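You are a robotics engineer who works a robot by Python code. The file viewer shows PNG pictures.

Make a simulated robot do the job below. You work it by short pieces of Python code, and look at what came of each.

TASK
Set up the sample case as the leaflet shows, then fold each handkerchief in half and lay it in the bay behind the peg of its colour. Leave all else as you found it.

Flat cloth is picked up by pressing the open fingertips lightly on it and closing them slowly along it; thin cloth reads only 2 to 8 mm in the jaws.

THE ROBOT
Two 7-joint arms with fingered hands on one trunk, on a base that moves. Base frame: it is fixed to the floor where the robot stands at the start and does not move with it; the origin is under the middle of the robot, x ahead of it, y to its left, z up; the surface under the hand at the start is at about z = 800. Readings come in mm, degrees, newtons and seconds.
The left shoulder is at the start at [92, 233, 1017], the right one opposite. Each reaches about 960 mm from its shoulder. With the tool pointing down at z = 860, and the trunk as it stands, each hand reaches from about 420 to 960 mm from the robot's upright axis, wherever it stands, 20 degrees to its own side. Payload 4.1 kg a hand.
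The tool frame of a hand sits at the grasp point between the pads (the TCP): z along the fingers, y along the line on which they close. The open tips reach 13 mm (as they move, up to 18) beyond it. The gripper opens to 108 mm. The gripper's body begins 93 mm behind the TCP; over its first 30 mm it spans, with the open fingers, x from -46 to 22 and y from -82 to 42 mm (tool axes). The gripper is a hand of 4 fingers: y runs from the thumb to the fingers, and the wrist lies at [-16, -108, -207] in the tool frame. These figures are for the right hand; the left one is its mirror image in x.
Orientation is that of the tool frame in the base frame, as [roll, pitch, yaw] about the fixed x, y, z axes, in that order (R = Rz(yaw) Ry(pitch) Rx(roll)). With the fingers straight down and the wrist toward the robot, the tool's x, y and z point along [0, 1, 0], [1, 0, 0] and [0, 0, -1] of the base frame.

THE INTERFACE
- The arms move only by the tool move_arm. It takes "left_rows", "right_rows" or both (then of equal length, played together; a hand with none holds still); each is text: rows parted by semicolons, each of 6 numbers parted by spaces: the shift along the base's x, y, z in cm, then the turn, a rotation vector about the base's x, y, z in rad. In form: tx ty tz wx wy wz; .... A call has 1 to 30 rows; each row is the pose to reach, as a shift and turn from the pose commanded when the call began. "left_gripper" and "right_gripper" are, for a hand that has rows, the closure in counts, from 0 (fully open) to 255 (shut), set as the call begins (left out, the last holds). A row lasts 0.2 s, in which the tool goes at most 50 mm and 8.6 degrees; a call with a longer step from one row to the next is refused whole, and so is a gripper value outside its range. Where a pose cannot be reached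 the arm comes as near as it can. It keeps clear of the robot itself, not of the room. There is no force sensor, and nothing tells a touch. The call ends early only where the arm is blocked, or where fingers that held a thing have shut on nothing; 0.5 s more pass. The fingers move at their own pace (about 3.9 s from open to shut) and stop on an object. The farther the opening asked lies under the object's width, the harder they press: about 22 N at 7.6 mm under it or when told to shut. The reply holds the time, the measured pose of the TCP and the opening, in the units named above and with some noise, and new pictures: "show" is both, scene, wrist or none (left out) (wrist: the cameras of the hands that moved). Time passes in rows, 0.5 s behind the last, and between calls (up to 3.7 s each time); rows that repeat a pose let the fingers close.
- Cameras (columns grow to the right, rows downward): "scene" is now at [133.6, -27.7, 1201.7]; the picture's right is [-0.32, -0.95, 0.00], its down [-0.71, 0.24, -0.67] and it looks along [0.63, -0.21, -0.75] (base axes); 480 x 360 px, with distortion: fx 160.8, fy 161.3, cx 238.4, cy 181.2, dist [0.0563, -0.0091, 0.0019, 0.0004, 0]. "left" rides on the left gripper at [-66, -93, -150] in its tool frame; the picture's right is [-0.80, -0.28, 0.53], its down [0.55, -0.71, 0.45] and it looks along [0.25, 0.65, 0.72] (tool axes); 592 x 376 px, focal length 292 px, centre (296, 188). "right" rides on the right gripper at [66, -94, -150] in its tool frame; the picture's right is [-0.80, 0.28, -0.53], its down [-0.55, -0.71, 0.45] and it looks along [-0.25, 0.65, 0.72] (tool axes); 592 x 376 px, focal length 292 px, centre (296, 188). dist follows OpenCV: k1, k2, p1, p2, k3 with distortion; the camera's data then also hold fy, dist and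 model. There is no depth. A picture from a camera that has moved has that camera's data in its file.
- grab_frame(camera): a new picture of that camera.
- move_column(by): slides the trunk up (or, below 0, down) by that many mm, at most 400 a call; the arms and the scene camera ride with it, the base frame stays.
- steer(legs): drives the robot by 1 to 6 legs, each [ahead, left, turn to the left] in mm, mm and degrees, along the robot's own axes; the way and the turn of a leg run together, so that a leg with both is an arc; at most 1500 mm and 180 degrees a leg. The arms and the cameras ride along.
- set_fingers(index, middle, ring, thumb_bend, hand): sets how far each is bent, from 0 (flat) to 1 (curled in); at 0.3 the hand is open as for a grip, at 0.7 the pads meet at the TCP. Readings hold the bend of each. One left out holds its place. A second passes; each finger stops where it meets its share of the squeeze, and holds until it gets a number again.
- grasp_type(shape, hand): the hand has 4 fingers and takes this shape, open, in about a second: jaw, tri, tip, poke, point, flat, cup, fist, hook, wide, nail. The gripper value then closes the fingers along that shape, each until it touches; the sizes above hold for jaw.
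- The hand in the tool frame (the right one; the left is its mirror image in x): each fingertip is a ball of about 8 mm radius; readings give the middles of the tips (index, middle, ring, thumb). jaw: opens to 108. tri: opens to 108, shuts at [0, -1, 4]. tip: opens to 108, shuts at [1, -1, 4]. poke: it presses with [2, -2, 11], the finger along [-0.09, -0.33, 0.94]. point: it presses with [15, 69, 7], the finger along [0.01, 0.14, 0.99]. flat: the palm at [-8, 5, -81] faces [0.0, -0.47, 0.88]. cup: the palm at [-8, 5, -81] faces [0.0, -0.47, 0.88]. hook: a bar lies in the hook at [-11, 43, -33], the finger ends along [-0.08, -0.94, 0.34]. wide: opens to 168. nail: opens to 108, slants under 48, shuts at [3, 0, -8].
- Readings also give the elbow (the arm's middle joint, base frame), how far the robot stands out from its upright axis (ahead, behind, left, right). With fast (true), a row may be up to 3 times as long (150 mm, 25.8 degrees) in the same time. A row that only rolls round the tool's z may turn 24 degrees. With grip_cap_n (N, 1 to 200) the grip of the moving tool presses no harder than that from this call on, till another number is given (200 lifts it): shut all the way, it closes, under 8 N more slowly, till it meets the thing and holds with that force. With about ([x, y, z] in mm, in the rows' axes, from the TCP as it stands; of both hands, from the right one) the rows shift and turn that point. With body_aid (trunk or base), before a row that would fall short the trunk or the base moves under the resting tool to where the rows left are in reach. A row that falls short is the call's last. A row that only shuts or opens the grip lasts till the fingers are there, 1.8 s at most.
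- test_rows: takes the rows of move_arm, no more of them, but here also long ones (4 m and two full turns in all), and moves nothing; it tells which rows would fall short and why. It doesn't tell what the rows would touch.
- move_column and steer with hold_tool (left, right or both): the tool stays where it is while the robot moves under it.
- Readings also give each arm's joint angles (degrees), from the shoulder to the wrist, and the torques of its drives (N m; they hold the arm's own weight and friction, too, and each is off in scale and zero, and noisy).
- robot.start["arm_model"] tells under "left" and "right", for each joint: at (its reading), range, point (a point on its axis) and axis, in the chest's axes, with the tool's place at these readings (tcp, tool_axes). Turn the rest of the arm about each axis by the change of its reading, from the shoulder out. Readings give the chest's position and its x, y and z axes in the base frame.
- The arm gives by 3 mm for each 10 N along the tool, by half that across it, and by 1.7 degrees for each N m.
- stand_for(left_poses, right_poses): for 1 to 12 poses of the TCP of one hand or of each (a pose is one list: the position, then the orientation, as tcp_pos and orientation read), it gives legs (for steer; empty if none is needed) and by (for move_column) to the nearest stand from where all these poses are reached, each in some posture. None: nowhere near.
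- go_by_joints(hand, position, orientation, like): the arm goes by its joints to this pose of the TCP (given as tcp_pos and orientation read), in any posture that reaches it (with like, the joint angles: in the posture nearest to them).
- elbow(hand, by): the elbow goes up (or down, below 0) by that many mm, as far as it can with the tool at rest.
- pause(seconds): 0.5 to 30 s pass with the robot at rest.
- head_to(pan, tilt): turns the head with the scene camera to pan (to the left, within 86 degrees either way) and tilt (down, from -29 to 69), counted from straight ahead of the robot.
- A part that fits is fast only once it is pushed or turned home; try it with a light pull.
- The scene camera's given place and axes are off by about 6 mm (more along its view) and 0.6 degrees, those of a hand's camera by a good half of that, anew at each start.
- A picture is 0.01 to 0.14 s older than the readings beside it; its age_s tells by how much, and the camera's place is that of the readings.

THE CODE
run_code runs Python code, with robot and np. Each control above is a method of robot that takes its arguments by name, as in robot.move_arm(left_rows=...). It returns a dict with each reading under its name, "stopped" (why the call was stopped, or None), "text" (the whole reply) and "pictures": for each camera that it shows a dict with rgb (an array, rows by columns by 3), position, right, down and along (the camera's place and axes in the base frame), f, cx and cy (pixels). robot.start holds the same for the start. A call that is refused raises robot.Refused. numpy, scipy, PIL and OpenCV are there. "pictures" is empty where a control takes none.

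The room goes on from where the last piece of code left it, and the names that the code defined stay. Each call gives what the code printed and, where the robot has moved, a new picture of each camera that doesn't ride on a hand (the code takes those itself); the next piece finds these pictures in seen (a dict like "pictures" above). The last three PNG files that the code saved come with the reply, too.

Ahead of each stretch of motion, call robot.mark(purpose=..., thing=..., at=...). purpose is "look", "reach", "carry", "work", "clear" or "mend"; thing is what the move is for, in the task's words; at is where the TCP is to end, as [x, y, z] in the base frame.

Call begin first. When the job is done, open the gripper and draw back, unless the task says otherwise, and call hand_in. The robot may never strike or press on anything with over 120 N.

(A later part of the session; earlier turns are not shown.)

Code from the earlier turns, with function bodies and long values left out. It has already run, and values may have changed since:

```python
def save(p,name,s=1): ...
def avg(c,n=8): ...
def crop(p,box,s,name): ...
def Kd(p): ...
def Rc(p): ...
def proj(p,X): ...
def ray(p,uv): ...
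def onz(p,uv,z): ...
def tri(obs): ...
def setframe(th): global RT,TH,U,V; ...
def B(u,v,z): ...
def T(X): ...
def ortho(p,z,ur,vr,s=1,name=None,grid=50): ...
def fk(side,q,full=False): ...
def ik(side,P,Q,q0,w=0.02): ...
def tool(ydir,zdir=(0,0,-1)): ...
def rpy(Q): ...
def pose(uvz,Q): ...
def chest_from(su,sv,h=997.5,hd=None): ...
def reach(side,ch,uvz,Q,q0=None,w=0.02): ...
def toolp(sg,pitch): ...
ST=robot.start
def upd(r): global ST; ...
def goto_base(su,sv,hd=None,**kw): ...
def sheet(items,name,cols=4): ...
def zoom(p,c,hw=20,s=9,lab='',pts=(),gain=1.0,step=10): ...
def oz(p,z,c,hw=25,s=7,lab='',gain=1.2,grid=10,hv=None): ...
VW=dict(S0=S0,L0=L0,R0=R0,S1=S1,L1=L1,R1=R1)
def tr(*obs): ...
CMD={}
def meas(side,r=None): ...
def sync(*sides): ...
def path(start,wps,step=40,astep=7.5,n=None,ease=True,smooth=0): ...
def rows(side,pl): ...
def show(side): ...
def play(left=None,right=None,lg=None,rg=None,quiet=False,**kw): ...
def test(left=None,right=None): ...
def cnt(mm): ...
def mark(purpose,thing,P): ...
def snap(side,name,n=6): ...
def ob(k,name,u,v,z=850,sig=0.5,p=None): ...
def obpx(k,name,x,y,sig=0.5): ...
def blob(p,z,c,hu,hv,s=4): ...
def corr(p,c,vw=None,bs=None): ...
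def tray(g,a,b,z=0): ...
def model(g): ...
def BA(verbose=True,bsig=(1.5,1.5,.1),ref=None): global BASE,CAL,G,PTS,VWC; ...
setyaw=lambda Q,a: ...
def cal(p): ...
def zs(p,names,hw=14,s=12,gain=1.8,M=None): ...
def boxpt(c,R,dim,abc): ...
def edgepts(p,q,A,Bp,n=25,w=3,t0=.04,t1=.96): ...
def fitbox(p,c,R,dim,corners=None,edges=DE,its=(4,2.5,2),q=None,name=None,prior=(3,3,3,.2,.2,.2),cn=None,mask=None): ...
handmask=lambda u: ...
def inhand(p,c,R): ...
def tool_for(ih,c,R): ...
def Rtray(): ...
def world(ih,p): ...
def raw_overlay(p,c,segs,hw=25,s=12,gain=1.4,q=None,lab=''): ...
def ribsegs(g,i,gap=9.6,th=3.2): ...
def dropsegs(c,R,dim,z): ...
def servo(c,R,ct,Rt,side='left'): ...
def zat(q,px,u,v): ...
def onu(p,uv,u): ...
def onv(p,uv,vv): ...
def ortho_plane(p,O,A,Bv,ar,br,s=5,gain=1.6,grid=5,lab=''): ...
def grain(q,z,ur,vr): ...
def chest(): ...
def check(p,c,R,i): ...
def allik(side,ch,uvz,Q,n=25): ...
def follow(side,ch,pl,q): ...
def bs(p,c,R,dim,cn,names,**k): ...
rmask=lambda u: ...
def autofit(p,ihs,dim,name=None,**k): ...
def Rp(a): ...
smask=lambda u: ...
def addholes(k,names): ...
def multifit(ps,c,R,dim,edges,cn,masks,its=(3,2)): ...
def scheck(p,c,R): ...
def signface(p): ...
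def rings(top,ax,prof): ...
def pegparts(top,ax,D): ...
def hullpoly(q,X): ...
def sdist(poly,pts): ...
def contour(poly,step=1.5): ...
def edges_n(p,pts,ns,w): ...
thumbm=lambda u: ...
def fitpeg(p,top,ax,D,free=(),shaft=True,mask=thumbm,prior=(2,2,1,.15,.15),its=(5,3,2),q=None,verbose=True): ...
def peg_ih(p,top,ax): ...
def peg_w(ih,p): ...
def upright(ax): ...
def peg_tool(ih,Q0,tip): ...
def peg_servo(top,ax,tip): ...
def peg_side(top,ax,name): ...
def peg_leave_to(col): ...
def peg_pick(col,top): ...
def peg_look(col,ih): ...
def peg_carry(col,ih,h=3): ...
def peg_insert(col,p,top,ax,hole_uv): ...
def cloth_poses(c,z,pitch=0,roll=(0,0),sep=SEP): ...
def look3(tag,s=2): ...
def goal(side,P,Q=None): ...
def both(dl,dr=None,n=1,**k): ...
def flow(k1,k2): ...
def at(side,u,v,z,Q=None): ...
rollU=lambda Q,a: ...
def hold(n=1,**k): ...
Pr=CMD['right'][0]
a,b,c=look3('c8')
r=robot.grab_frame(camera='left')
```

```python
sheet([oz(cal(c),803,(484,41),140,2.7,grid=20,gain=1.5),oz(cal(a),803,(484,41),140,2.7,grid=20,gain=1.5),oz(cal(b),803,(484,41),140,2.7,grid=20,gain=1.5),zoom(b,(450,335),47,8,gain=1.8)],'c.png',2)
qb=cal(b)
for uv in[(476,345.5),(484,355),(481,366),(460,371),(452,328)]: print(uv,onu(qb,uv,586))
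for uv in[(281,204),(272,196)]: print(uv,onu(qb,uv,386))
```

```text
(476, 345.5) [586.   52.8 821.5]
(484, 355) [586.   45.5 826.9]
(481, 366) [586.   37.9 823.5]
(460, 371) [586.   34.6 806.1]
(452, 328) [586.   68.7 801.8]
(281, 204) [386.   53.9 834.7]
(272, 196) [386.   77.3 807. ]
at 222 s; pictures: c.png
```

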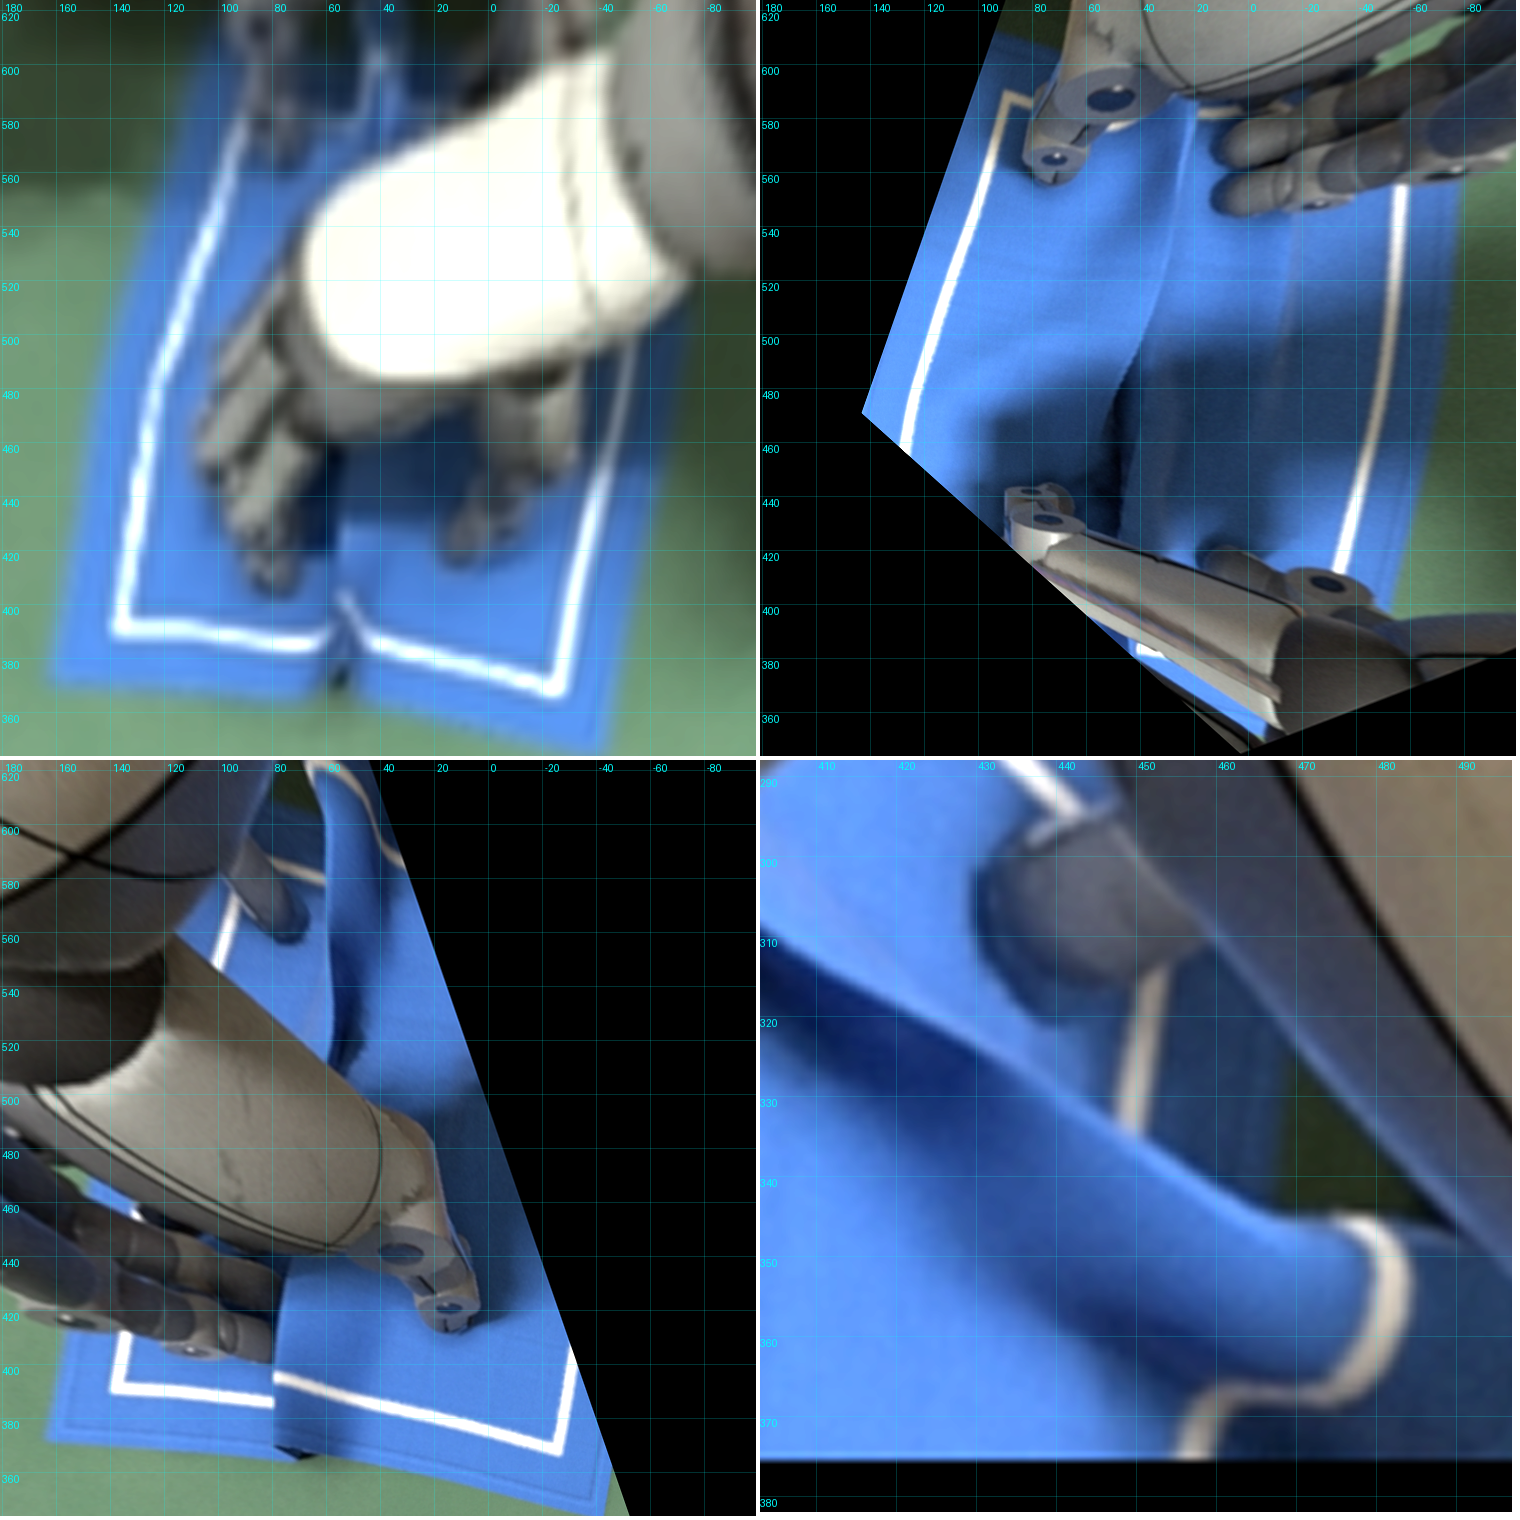

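```python
l,r,s=look3('x0')
print({k:ST[k] for k in ST if k not in ('pictures','text')})
```

```text
{'stopped': 'stopped in row 1 (right hand): the held thing left the tool; the commanded pose is now the measured one', 'time_s': 219.9, 'left_tcp_pos': [533.1, -162.3, 812.7], 'left_orientation': [179.2, -0.1, -21.1], 'left_opening': 33.5, 'left_shape': 'jaw', 'left_bend': [0.67, 0.61, 0.57, 0.62], 'left_fingertips': [[-7.3, 15.1, 1.4], [9.8, 21.6, 2.6], [26.6, 26.4, 0.1], [-2.5, -6.6, -3.2]], 'left_joint angles': [63.9, 31.4, -57.5, 106.2, 79.3, -65.5, -10.5], 'left_joint torques': [22.74, 7.23, 8.24, 2.97, -0.55, 1.0, 0.08], 'left_elbow': [555.0, 275.0, 964.0], 'right_tcp_pos': [402.9, -105.3, 813.5], 'right_orientation': [179.1, 0.1, 158.8], 'right_opening': 48.7, 'right_shape': 'jaw', 'right_bend': [0.52, 0.51, 0.52, 0.52], 'right_fingertips': [[8.7, 32.3, 4.4], [-9.2, 32.7, 5.7], [-27.9, 31.7, 0.0], [-2.7, -32.3, 3.4]], 'right_joint angles': [49.7, 55.2, -54.0, 140.8, 75.7, -63.3, -0.8], 'right_joint torques': [16.14, 8.88, 6.09, 0.42, -0.75, -0.18, 0.01], 'right_elbow': [164.0, -479.0, 965.0], 'trunk travel left (down, up)': [-583.0, 357.0], 'robot x, y, heading': [26.6, 111.5, -21.0], 'stands out': [630.0, 290.0, 410.0, 580.0], 'chest position': [28.5, 107.0, 1076.2], 'chest axes': [[0.9338, -0.3579, -0.0039], [0.3579, 0.9338, 0.0004], [0.0035, -0.0018, 1.0]], 'head pan, tilt': [0.1, 44.9], 'arm_model': {'left': {'at': [86.36, 46.81, -54.06, 109.92, 64.64, -98.71, 74.97], 'range': [[-66.0, 170.0], [-23.0, 147.0], [-147.0, 147.0], [2.0, 144.0], [-164.0, 164.0], [-115.0, 115.0], [-172.0, 172.0]], 'point': [[65.7, 166.7, 0.4], [87.3, 234.3, 19.9], [186.9, 290.4, 31.0], [433.1, 394.9, 67.3], [475.5, 299.6, 103.0], [551.0, 102.6, 203.4], [584.4, 102.6, 159.7]], 'axis':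 [[0.0013, -0.9556, -0.2945], [0.0594, -0.2939, 0.954], [-0.8671, -0.4886, -0.0966], [0.2421, -0.2442, -0.939], [-0.1137, 0.954, -0.2774], [-0.767, -0.2618, -0.5858], [-0.607, -0.0001, 0.7947]], 'slides': [False, False, False, False, False, False, False], 'tcp': [660.6, 86.3, -2.8], 'tool_axes': [[-0.0021, 1.0, -0.0015], [1.0, 0.0021, 0.0065], [0.0065, -0.0015, -1.0]]}, 'right': {'at': [72.41, 77.45, -28.83, 99.86, -100.33, 96.53, -144.2], 'range': [[-66.0, 170.0], [-23.0, 147.0], [-147.0, 147.0], [2.0, 144.0], [-164.0, 164.0], [-115.0, 115.0], [-172.0, 172.0]], 'point': [[65.7, -164.6, 0.8], [86.4, -233.7, 15.4], [140.6, -334.1, 28.8], [288.1, -554.4, 79.2], [366.6, -517.7, 147.3], [464.4, -334.3, 254.2], [497.8, -334.3, 210.5]], 'axis': [[-0.0013, -0.955, 0.2965], [-0.2983, -0.2826, -0.9117], [0.4723, -0.8737, 0.1163], [-0.5827, -0.2105, 0.7849], [0.5706, 0.5817, 0.5797], [-0.4648, 0.8107, -0.356], [0.6077, -0.0003, -0.7942]], 'slides': [False, False, False, False, False, False, False], 'tcp': [574.1, -318.2, 48.0], 'tool_axes': [[-0.0003, 1.0, -0.0007], [1.0, 0.0003, 0.0074], [0.0074, -0.0007, -1.0]]}}, "left joints allow a turn about the tool's z of": [160.0, -70.0], "right joints allow a turn about the tool's z of": [10.0, -90.0], 'stopped in row 2 (right hand)': 'the held thing left the tool; the commanded pose is now the measured one', 'stopped in row 1 (right hand)': 'the held thing left the tool; the commanded pose is now the measured one'}
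at 222 s; pictures: a.png, b.png
```

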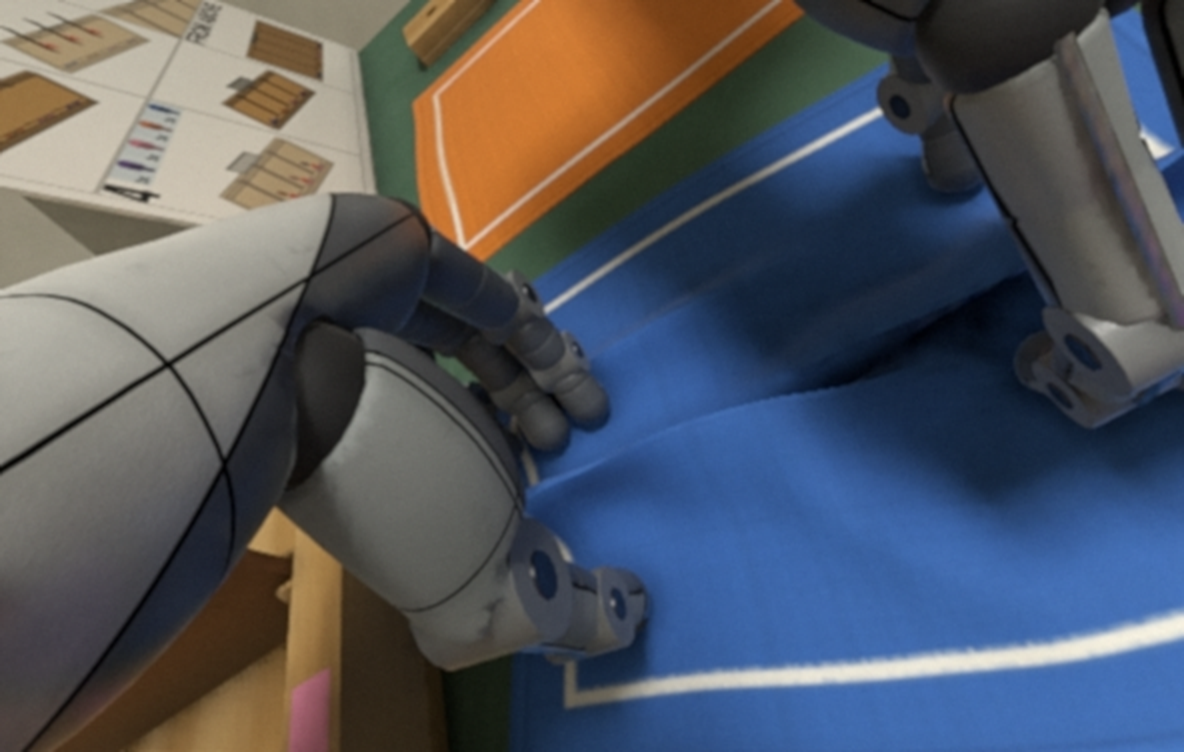

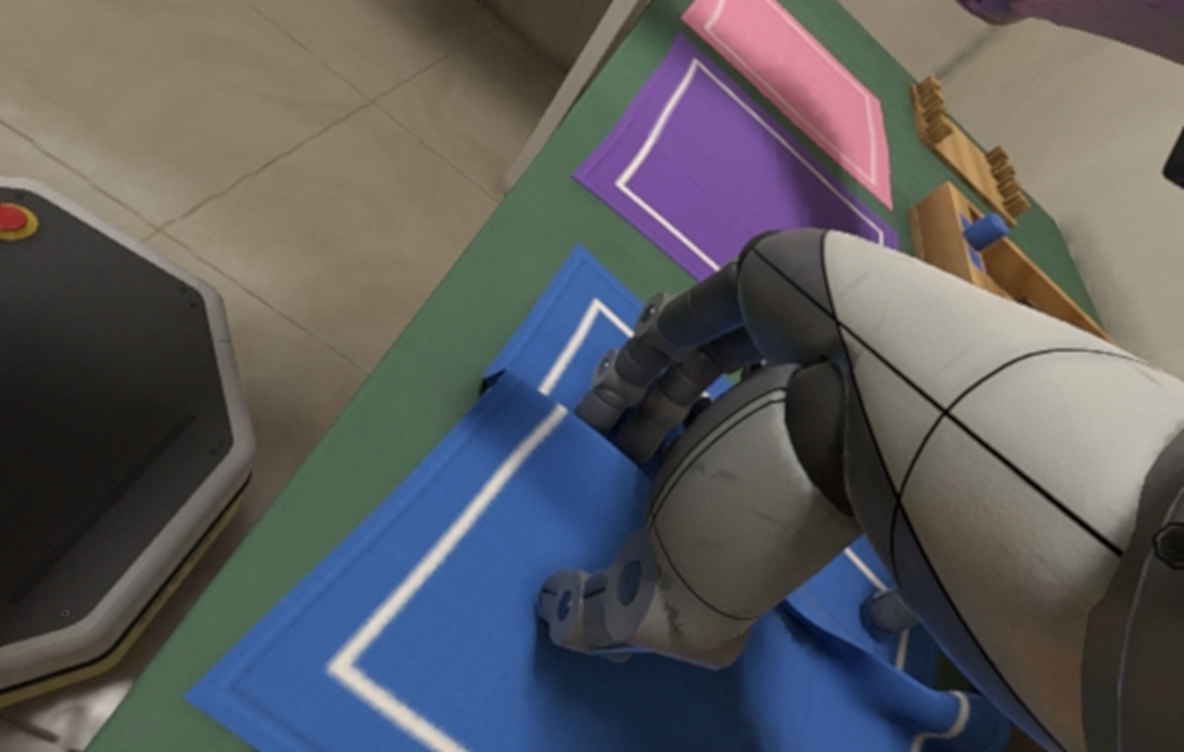

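```python
ims=[oz(cal(p),803,(484,41),hw=160,s=2.2,lab=n,gain=1.3,grid=50,hv=170) for p,n in((l,'L'),(r,'R'),(s,'S'))]
sheet(ims,'c.png',2)
save(s,'d.png',2)
```

```text
at 222 s; pictures: c.png, d.png
```

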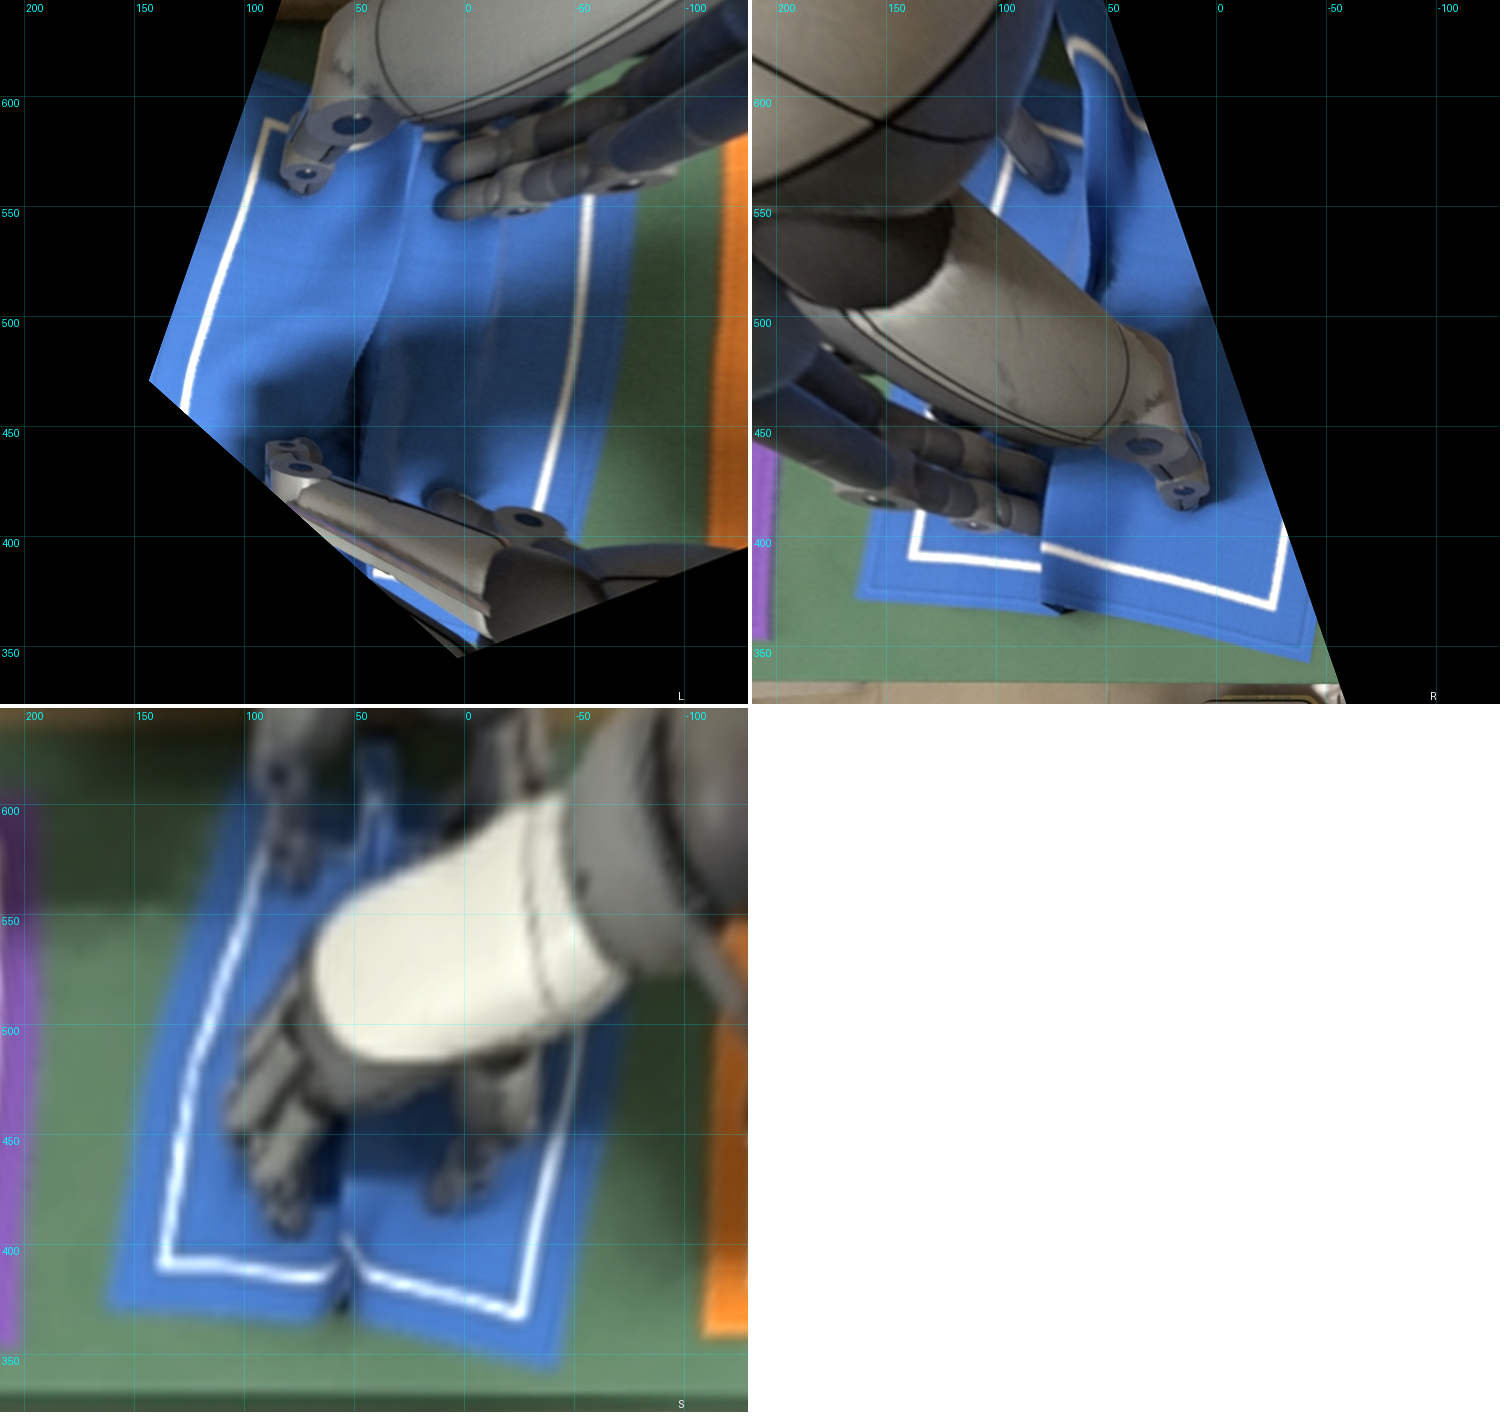

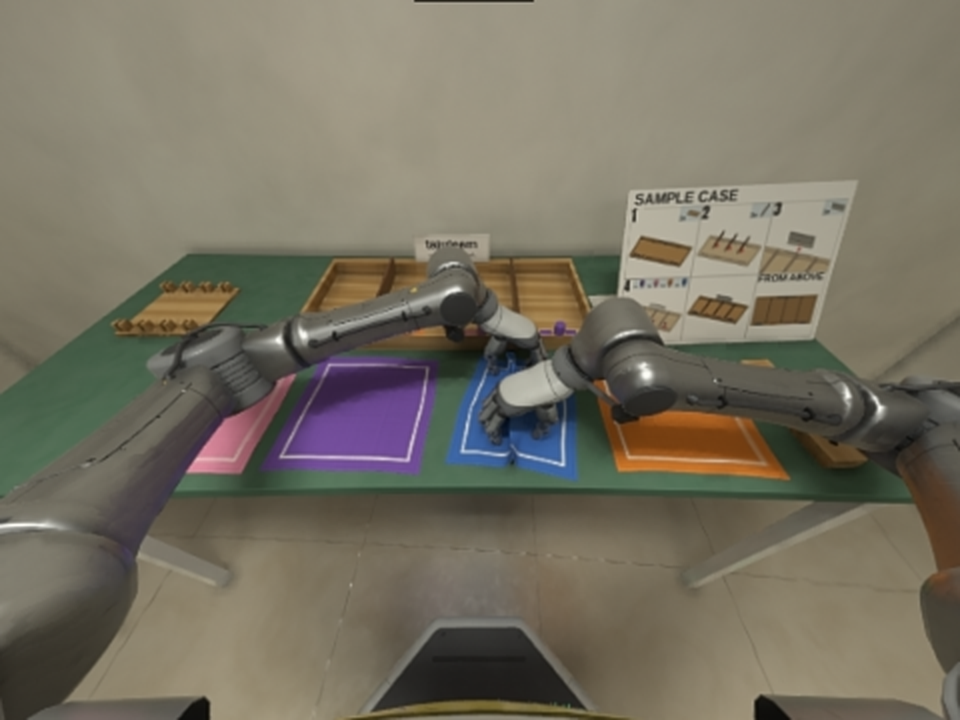

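```python
sync()
P,Q=CMD['left']
Q2=rollU(Q,4.5)
P1=P+B(0,0,1.0); P2=P+B(0,20,1.0)
mark('work','blue handkerchief',P2)
pl=[(P1,Q2)]+path((P1,Q2),[(P2,Q2)],n=5,ease=False)
r_=play(left=pl)
print(ST['left_fingertips'],ST['left_bend'])
def tipsw(side):
    P,Q=meas(side); return np.array([T(P+Q@np.array(t)) for t in ST[side+'_fingertips']])
print(tipsw('left'),tipsw('right'))
l,r,s=look3('x1')
def tops(c=(484,41),name='c.png',z=803):
    ims=[oz(cal(p),z,c,hw=160,s=2.2,lab=n,gain=1.3,grid=50,hv=170) for p,n in((l,'L'),(r,'R'),(s,'S'))]
    sheet(ims,name,2)
tops()
```

```text
left uvz [556.   59.3 815. ] err [ 0.1 -0.2  1.3] rot [-0.1  0.1  0. ] open 47.4 q [65.5, 32.8, -58.3, 106.8, 80.2, -68.9, -9.7]
["left joints allow a turn about the tool's z of: [160.0, -80.0]"]
[[-7.7, 27.1, 4.1], [10.4, 32.0, 3.6], [26.9, 31.8, 0.7], [2.6, -32.0, 2.3]] [0.56, 0.51, 0.53, 0.52]
[[548.2  32.5 809.2]
 [566.3  27.6 809.4]
 [582.8  27.5 812.3]
 [558.6  91.4 814.7]] [[405.2  77.9 808.8]
 [424.3  76.4 808.8]
 [441.8  77.2 813.3]
 [417.1  13.  810.8]]
at 223 s; pictures: scene, a.png, b.png, c.png
```

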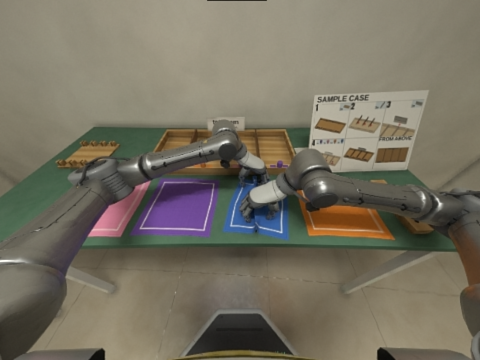

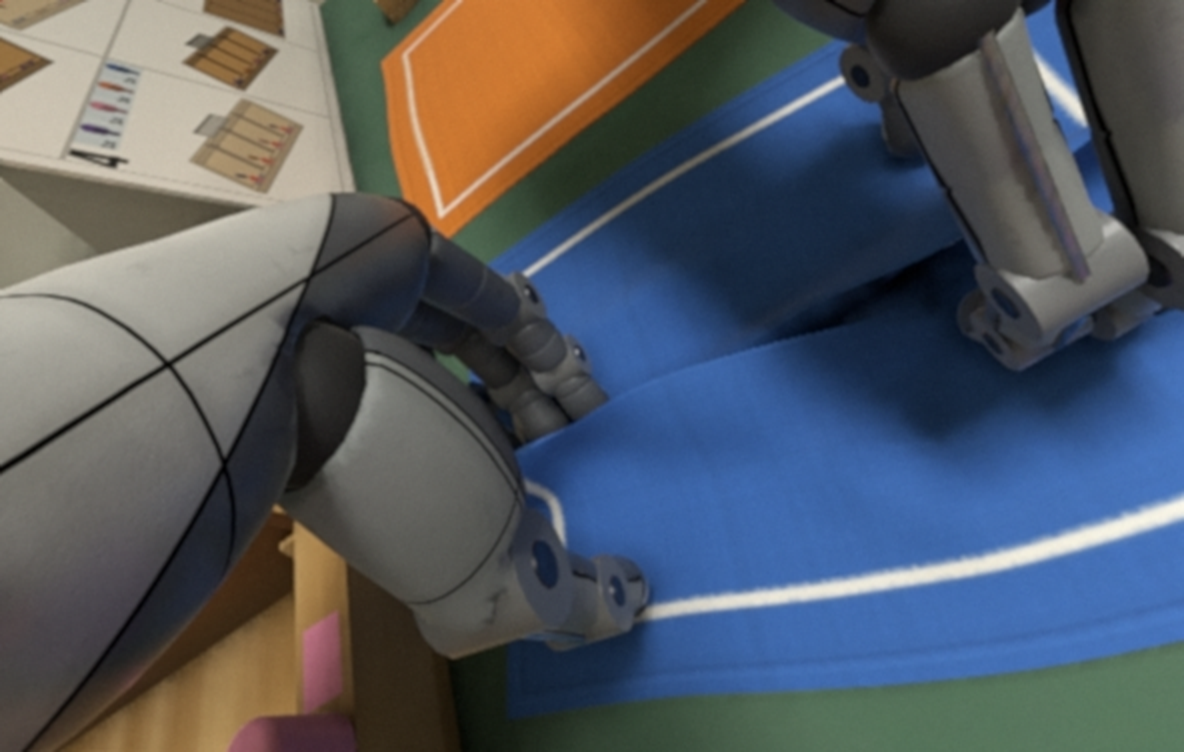

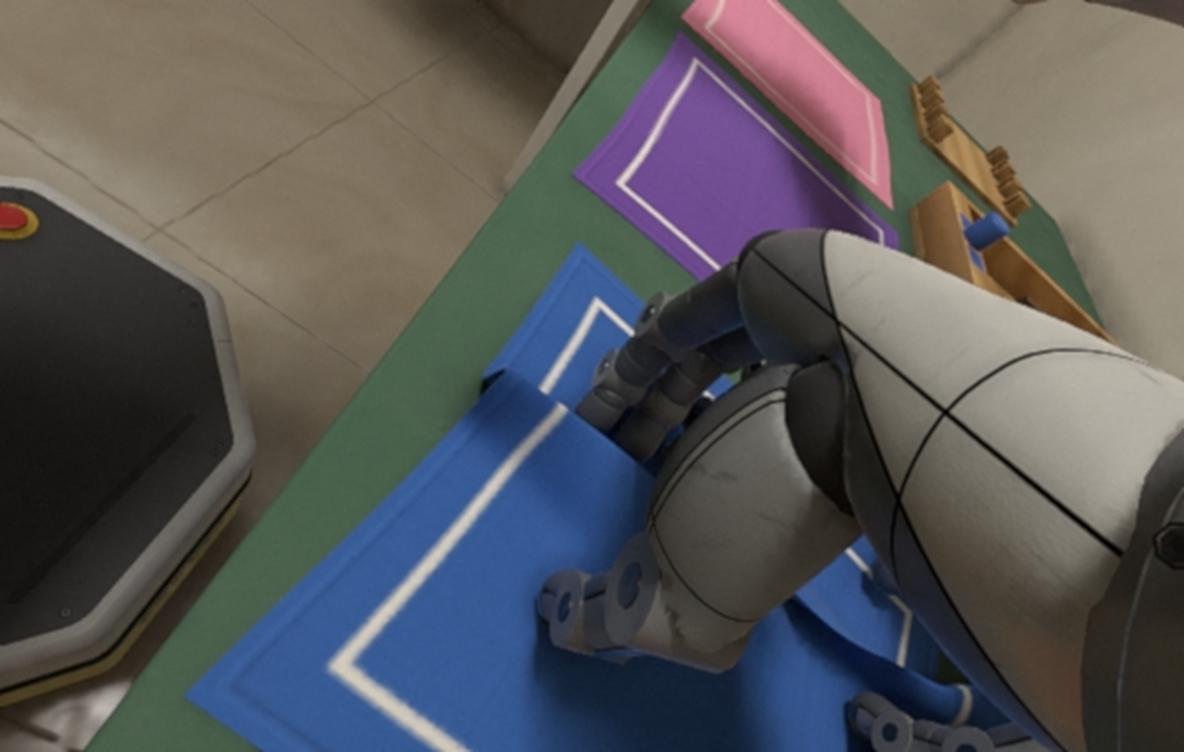

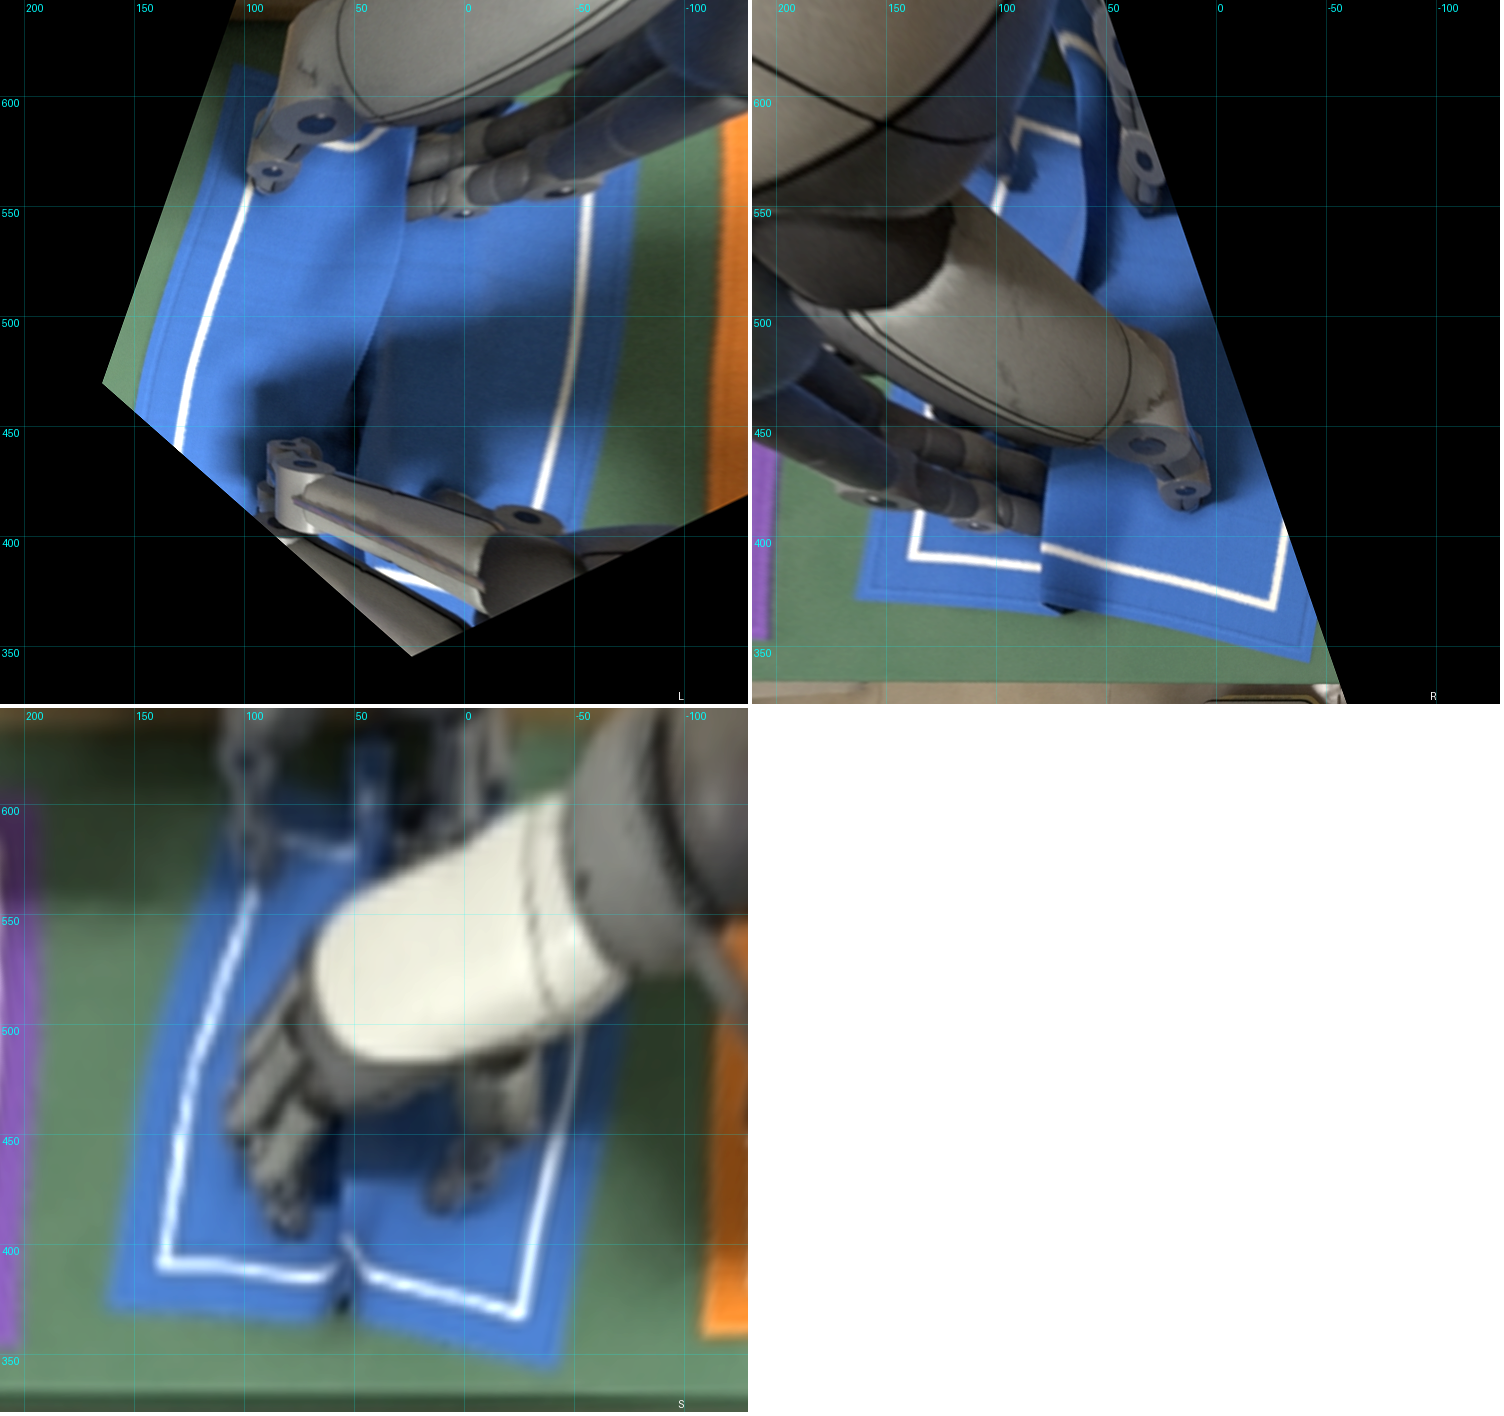

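```python
P,Q=CMD['left']
Q2=rollU(toolp(-1,0),-2.3)
P2=B(556,58,812.0)
mark('mend','blue handkerchief',P2)
r_=play(left=path(CMD['left'],[(P2,Q2)],n=2))
print(tipsw('left'))
r_=upd(robot.set_fingers(thumb_bend=0.3,hand='left'))
show('left');print(ST['left_fingertips'],ST['left_bend']);print(tipsw('left'))
l,r,s=look3('x2');tops()
```

```text
left uvz [556.5  59.3 813.6] err [0.5 1.3 1.6] rot [ 0.4 -0.  -0.1] open 47.4 q [62.2, 34.0, -56.1, 107.8, 80.7, -65.0, -12.4]
["left joints allow a turn about the tool's z of: [160.0, -80.0]"]
[[547.8  27.5 809.8]
 [566.7  28.1 810.2]
 [583.4  27.4 814. ]
 [559.5  90.5 810.1]]
left uvz [556.3  58.9 812. ] err [0.3 0.9 0. ] rot [ 0.4 -0.  -0.1] open 95.2 q [62.1, 33.9, -56.2, 107.7, 80.6, -64.9, -12.4]
[[-9.0, 31.3, 4.2], [9.6, 32.8, 3.7], [26.9, 31.8, 0.7], [8.8, -77.7, -5.3]] [0.52, 0.52, 0.53, 0.01]
[[547.2  27.4 808.8]
 [565.8  25.9 809.4]
 [583.1  27.  812.4]
 [565.2 136.7 814.7]]
at 226 s; pictures: scene, a.png, b.png, c.png
```

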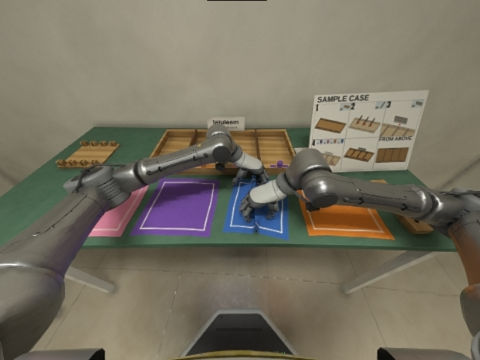

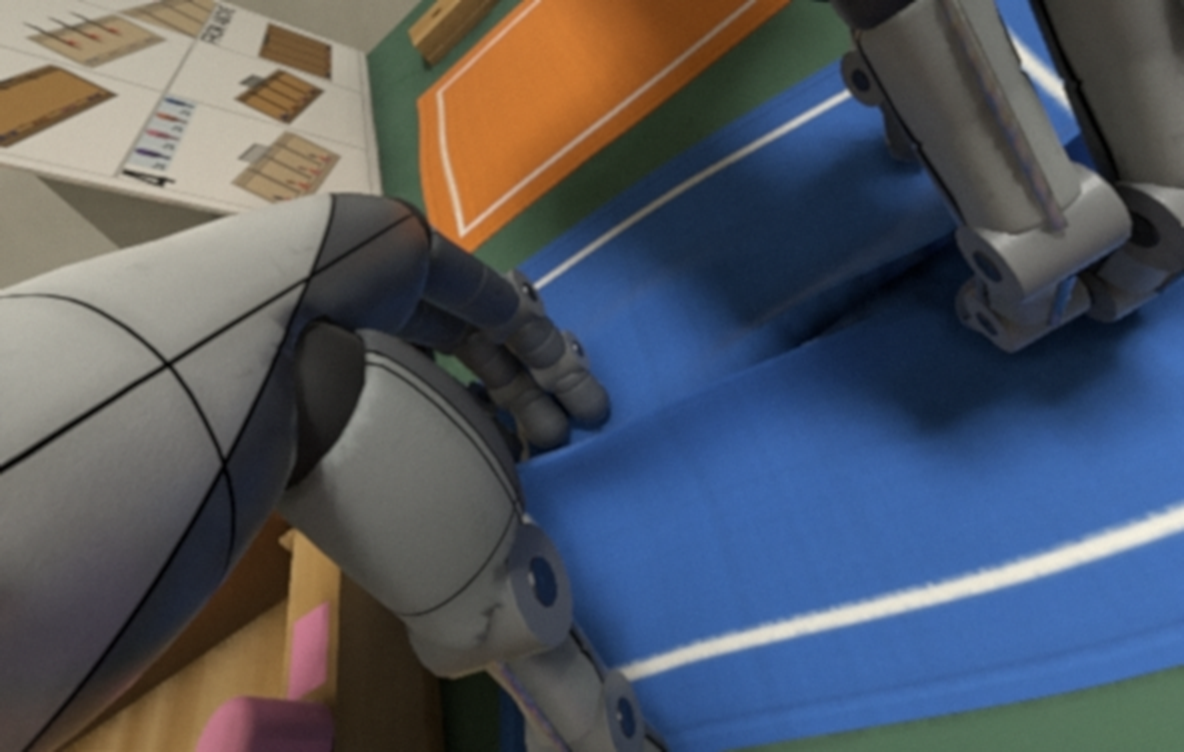

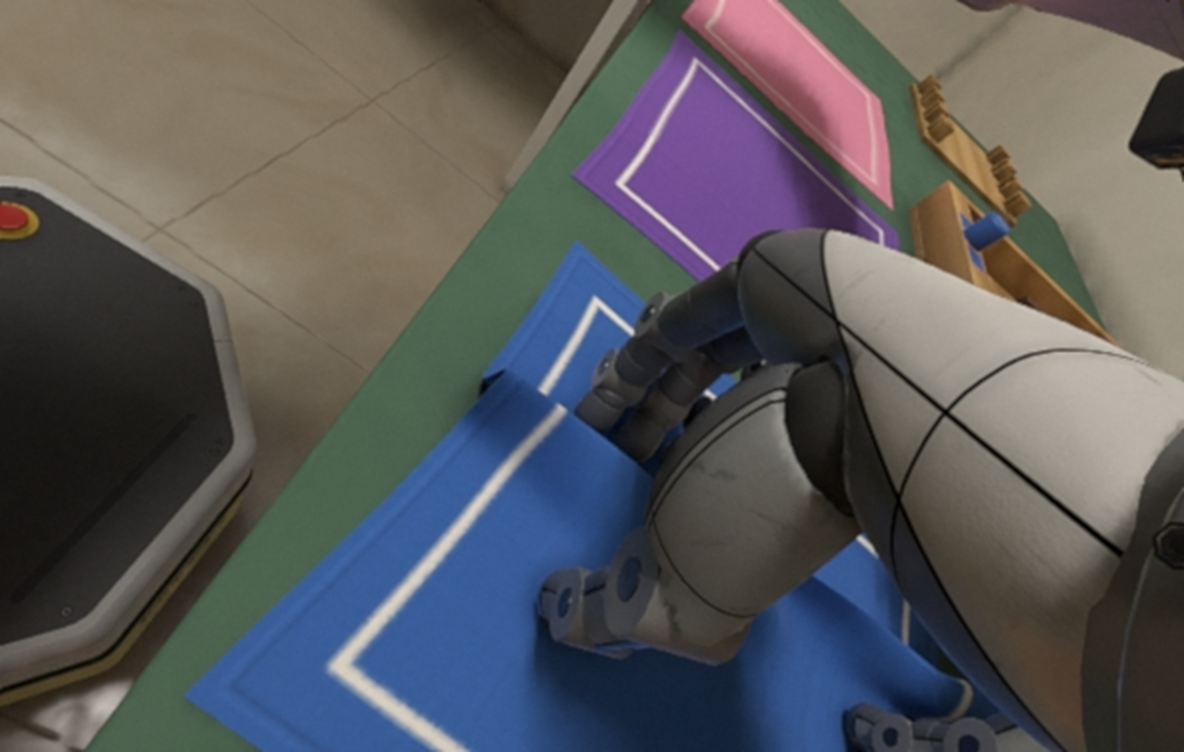

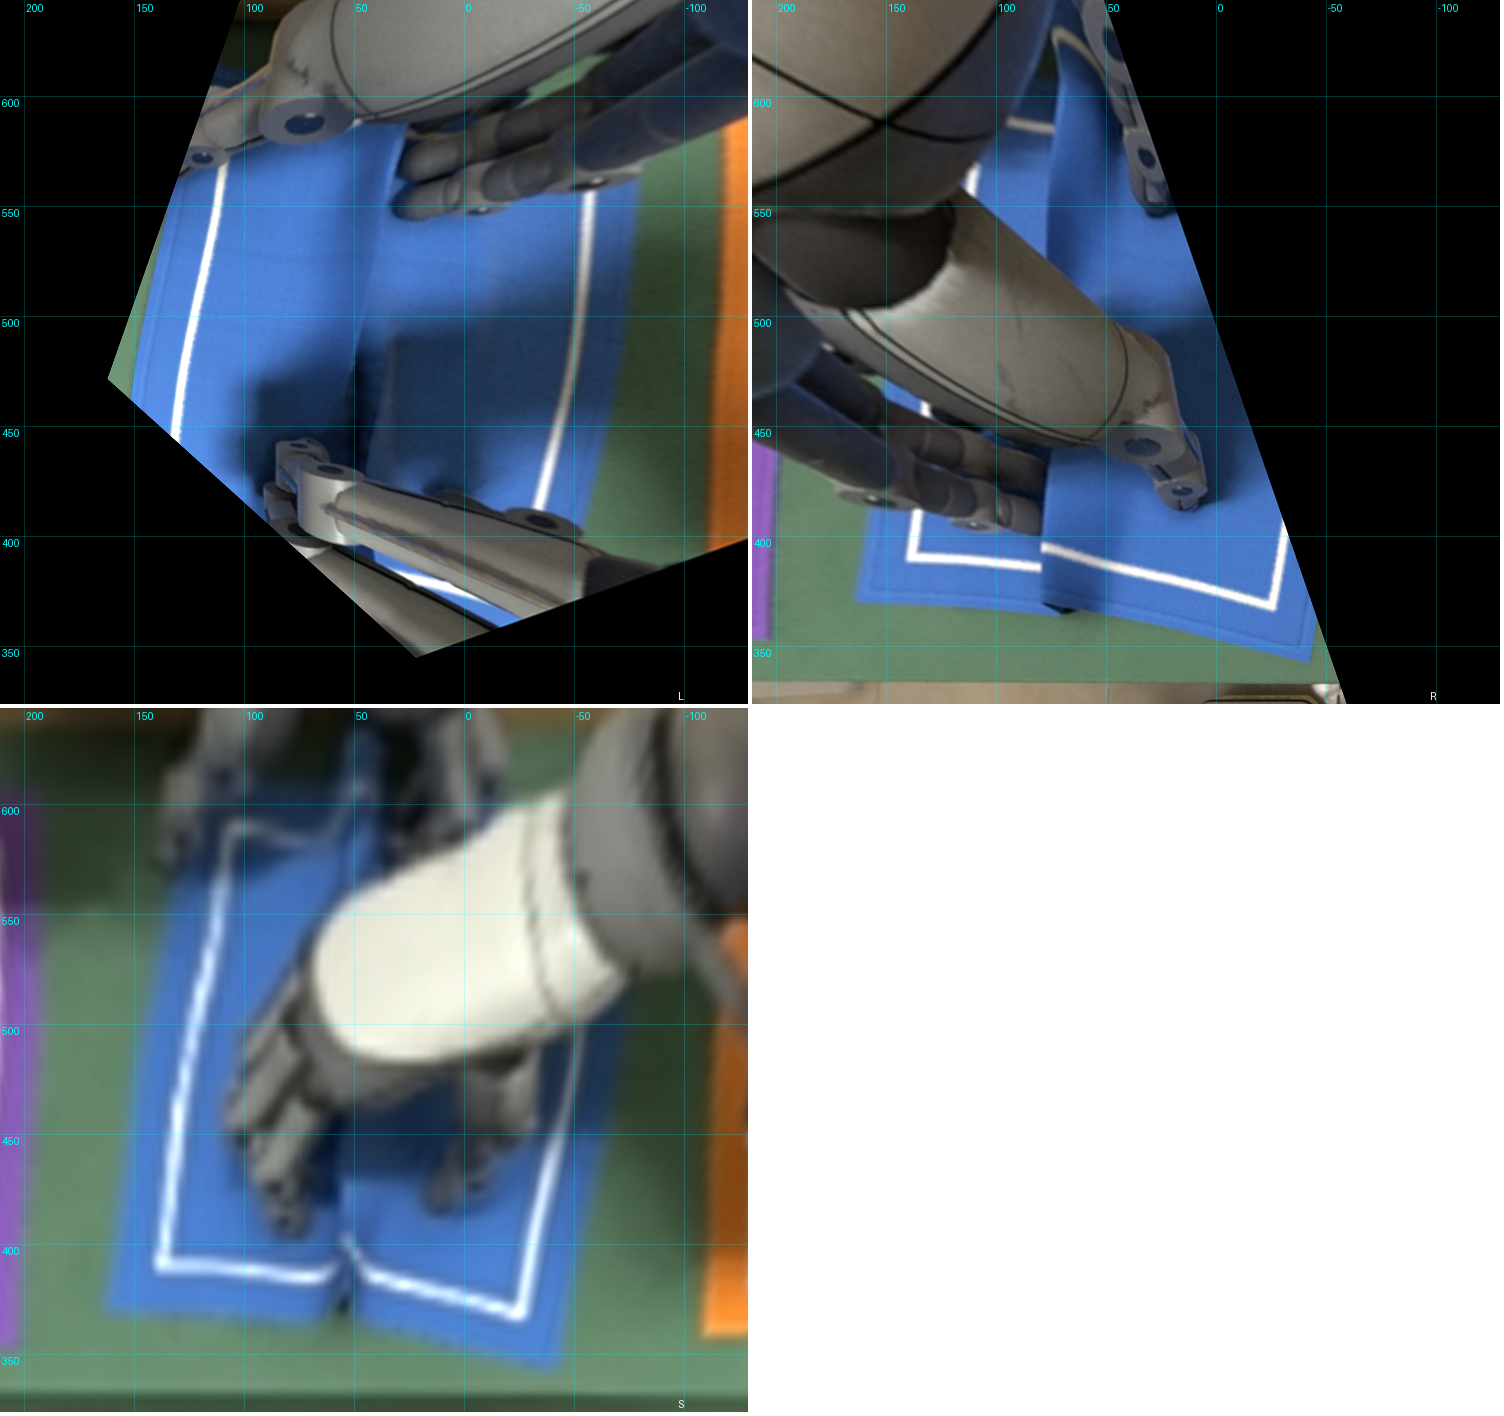

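```python
P,Q=CMD['left']
P2=B(556,28,816.5)
mark('mend','blue handkerchief',P2)
r_=play(left=path(CMD['left'],[(B(556,54,817),Q),(P2,Q)],n=4),lg=cnt(92))
print(tipsw('left'))
r_=play(left=[CMD['left']]*3,lg=cnt(26))
print(tipsw('left'),ST['left_bend'])
l,r,s=look3('x3');tops()
```

```text
left uvz [556.2  28.3 816.5] err [0.2 0.3 0. ] rot [ 0.4  0.1 -0.1] open 92.7 q [64.0, 30.3, -57.1, 105.5, 79.2, -64.9, -10.4]
["left joints allow a turn about the tool's z of: [160.0, -70.0]"]
[[546.9 -26.  814.3]
 [566.2 -25.9 814.3]
 [583.4 -25.4 817.3]
 [562.4  81.6 812. ]]
left uvz [556.1  28.5 816.6] err [0.1 0.5 0.1] rot [ 0.3 -0.  -0.1] open 25.1 q [64.0, 30.3, -57.1, 105.5, 79.2, -64.9, -10.4]
["left joints allow a turn about the tool's z of: [160.0, -70.0]"]
[[547.1   8.  812. ]
 [566.2   7.5 813.4]
 [583.6   7.9 817.3]
 [557.3  48.5 813.4]] [0.6, 0.6, 0.61, 0.6]
at 229 s; pictures: scene, a.png, b.png, c.png
```

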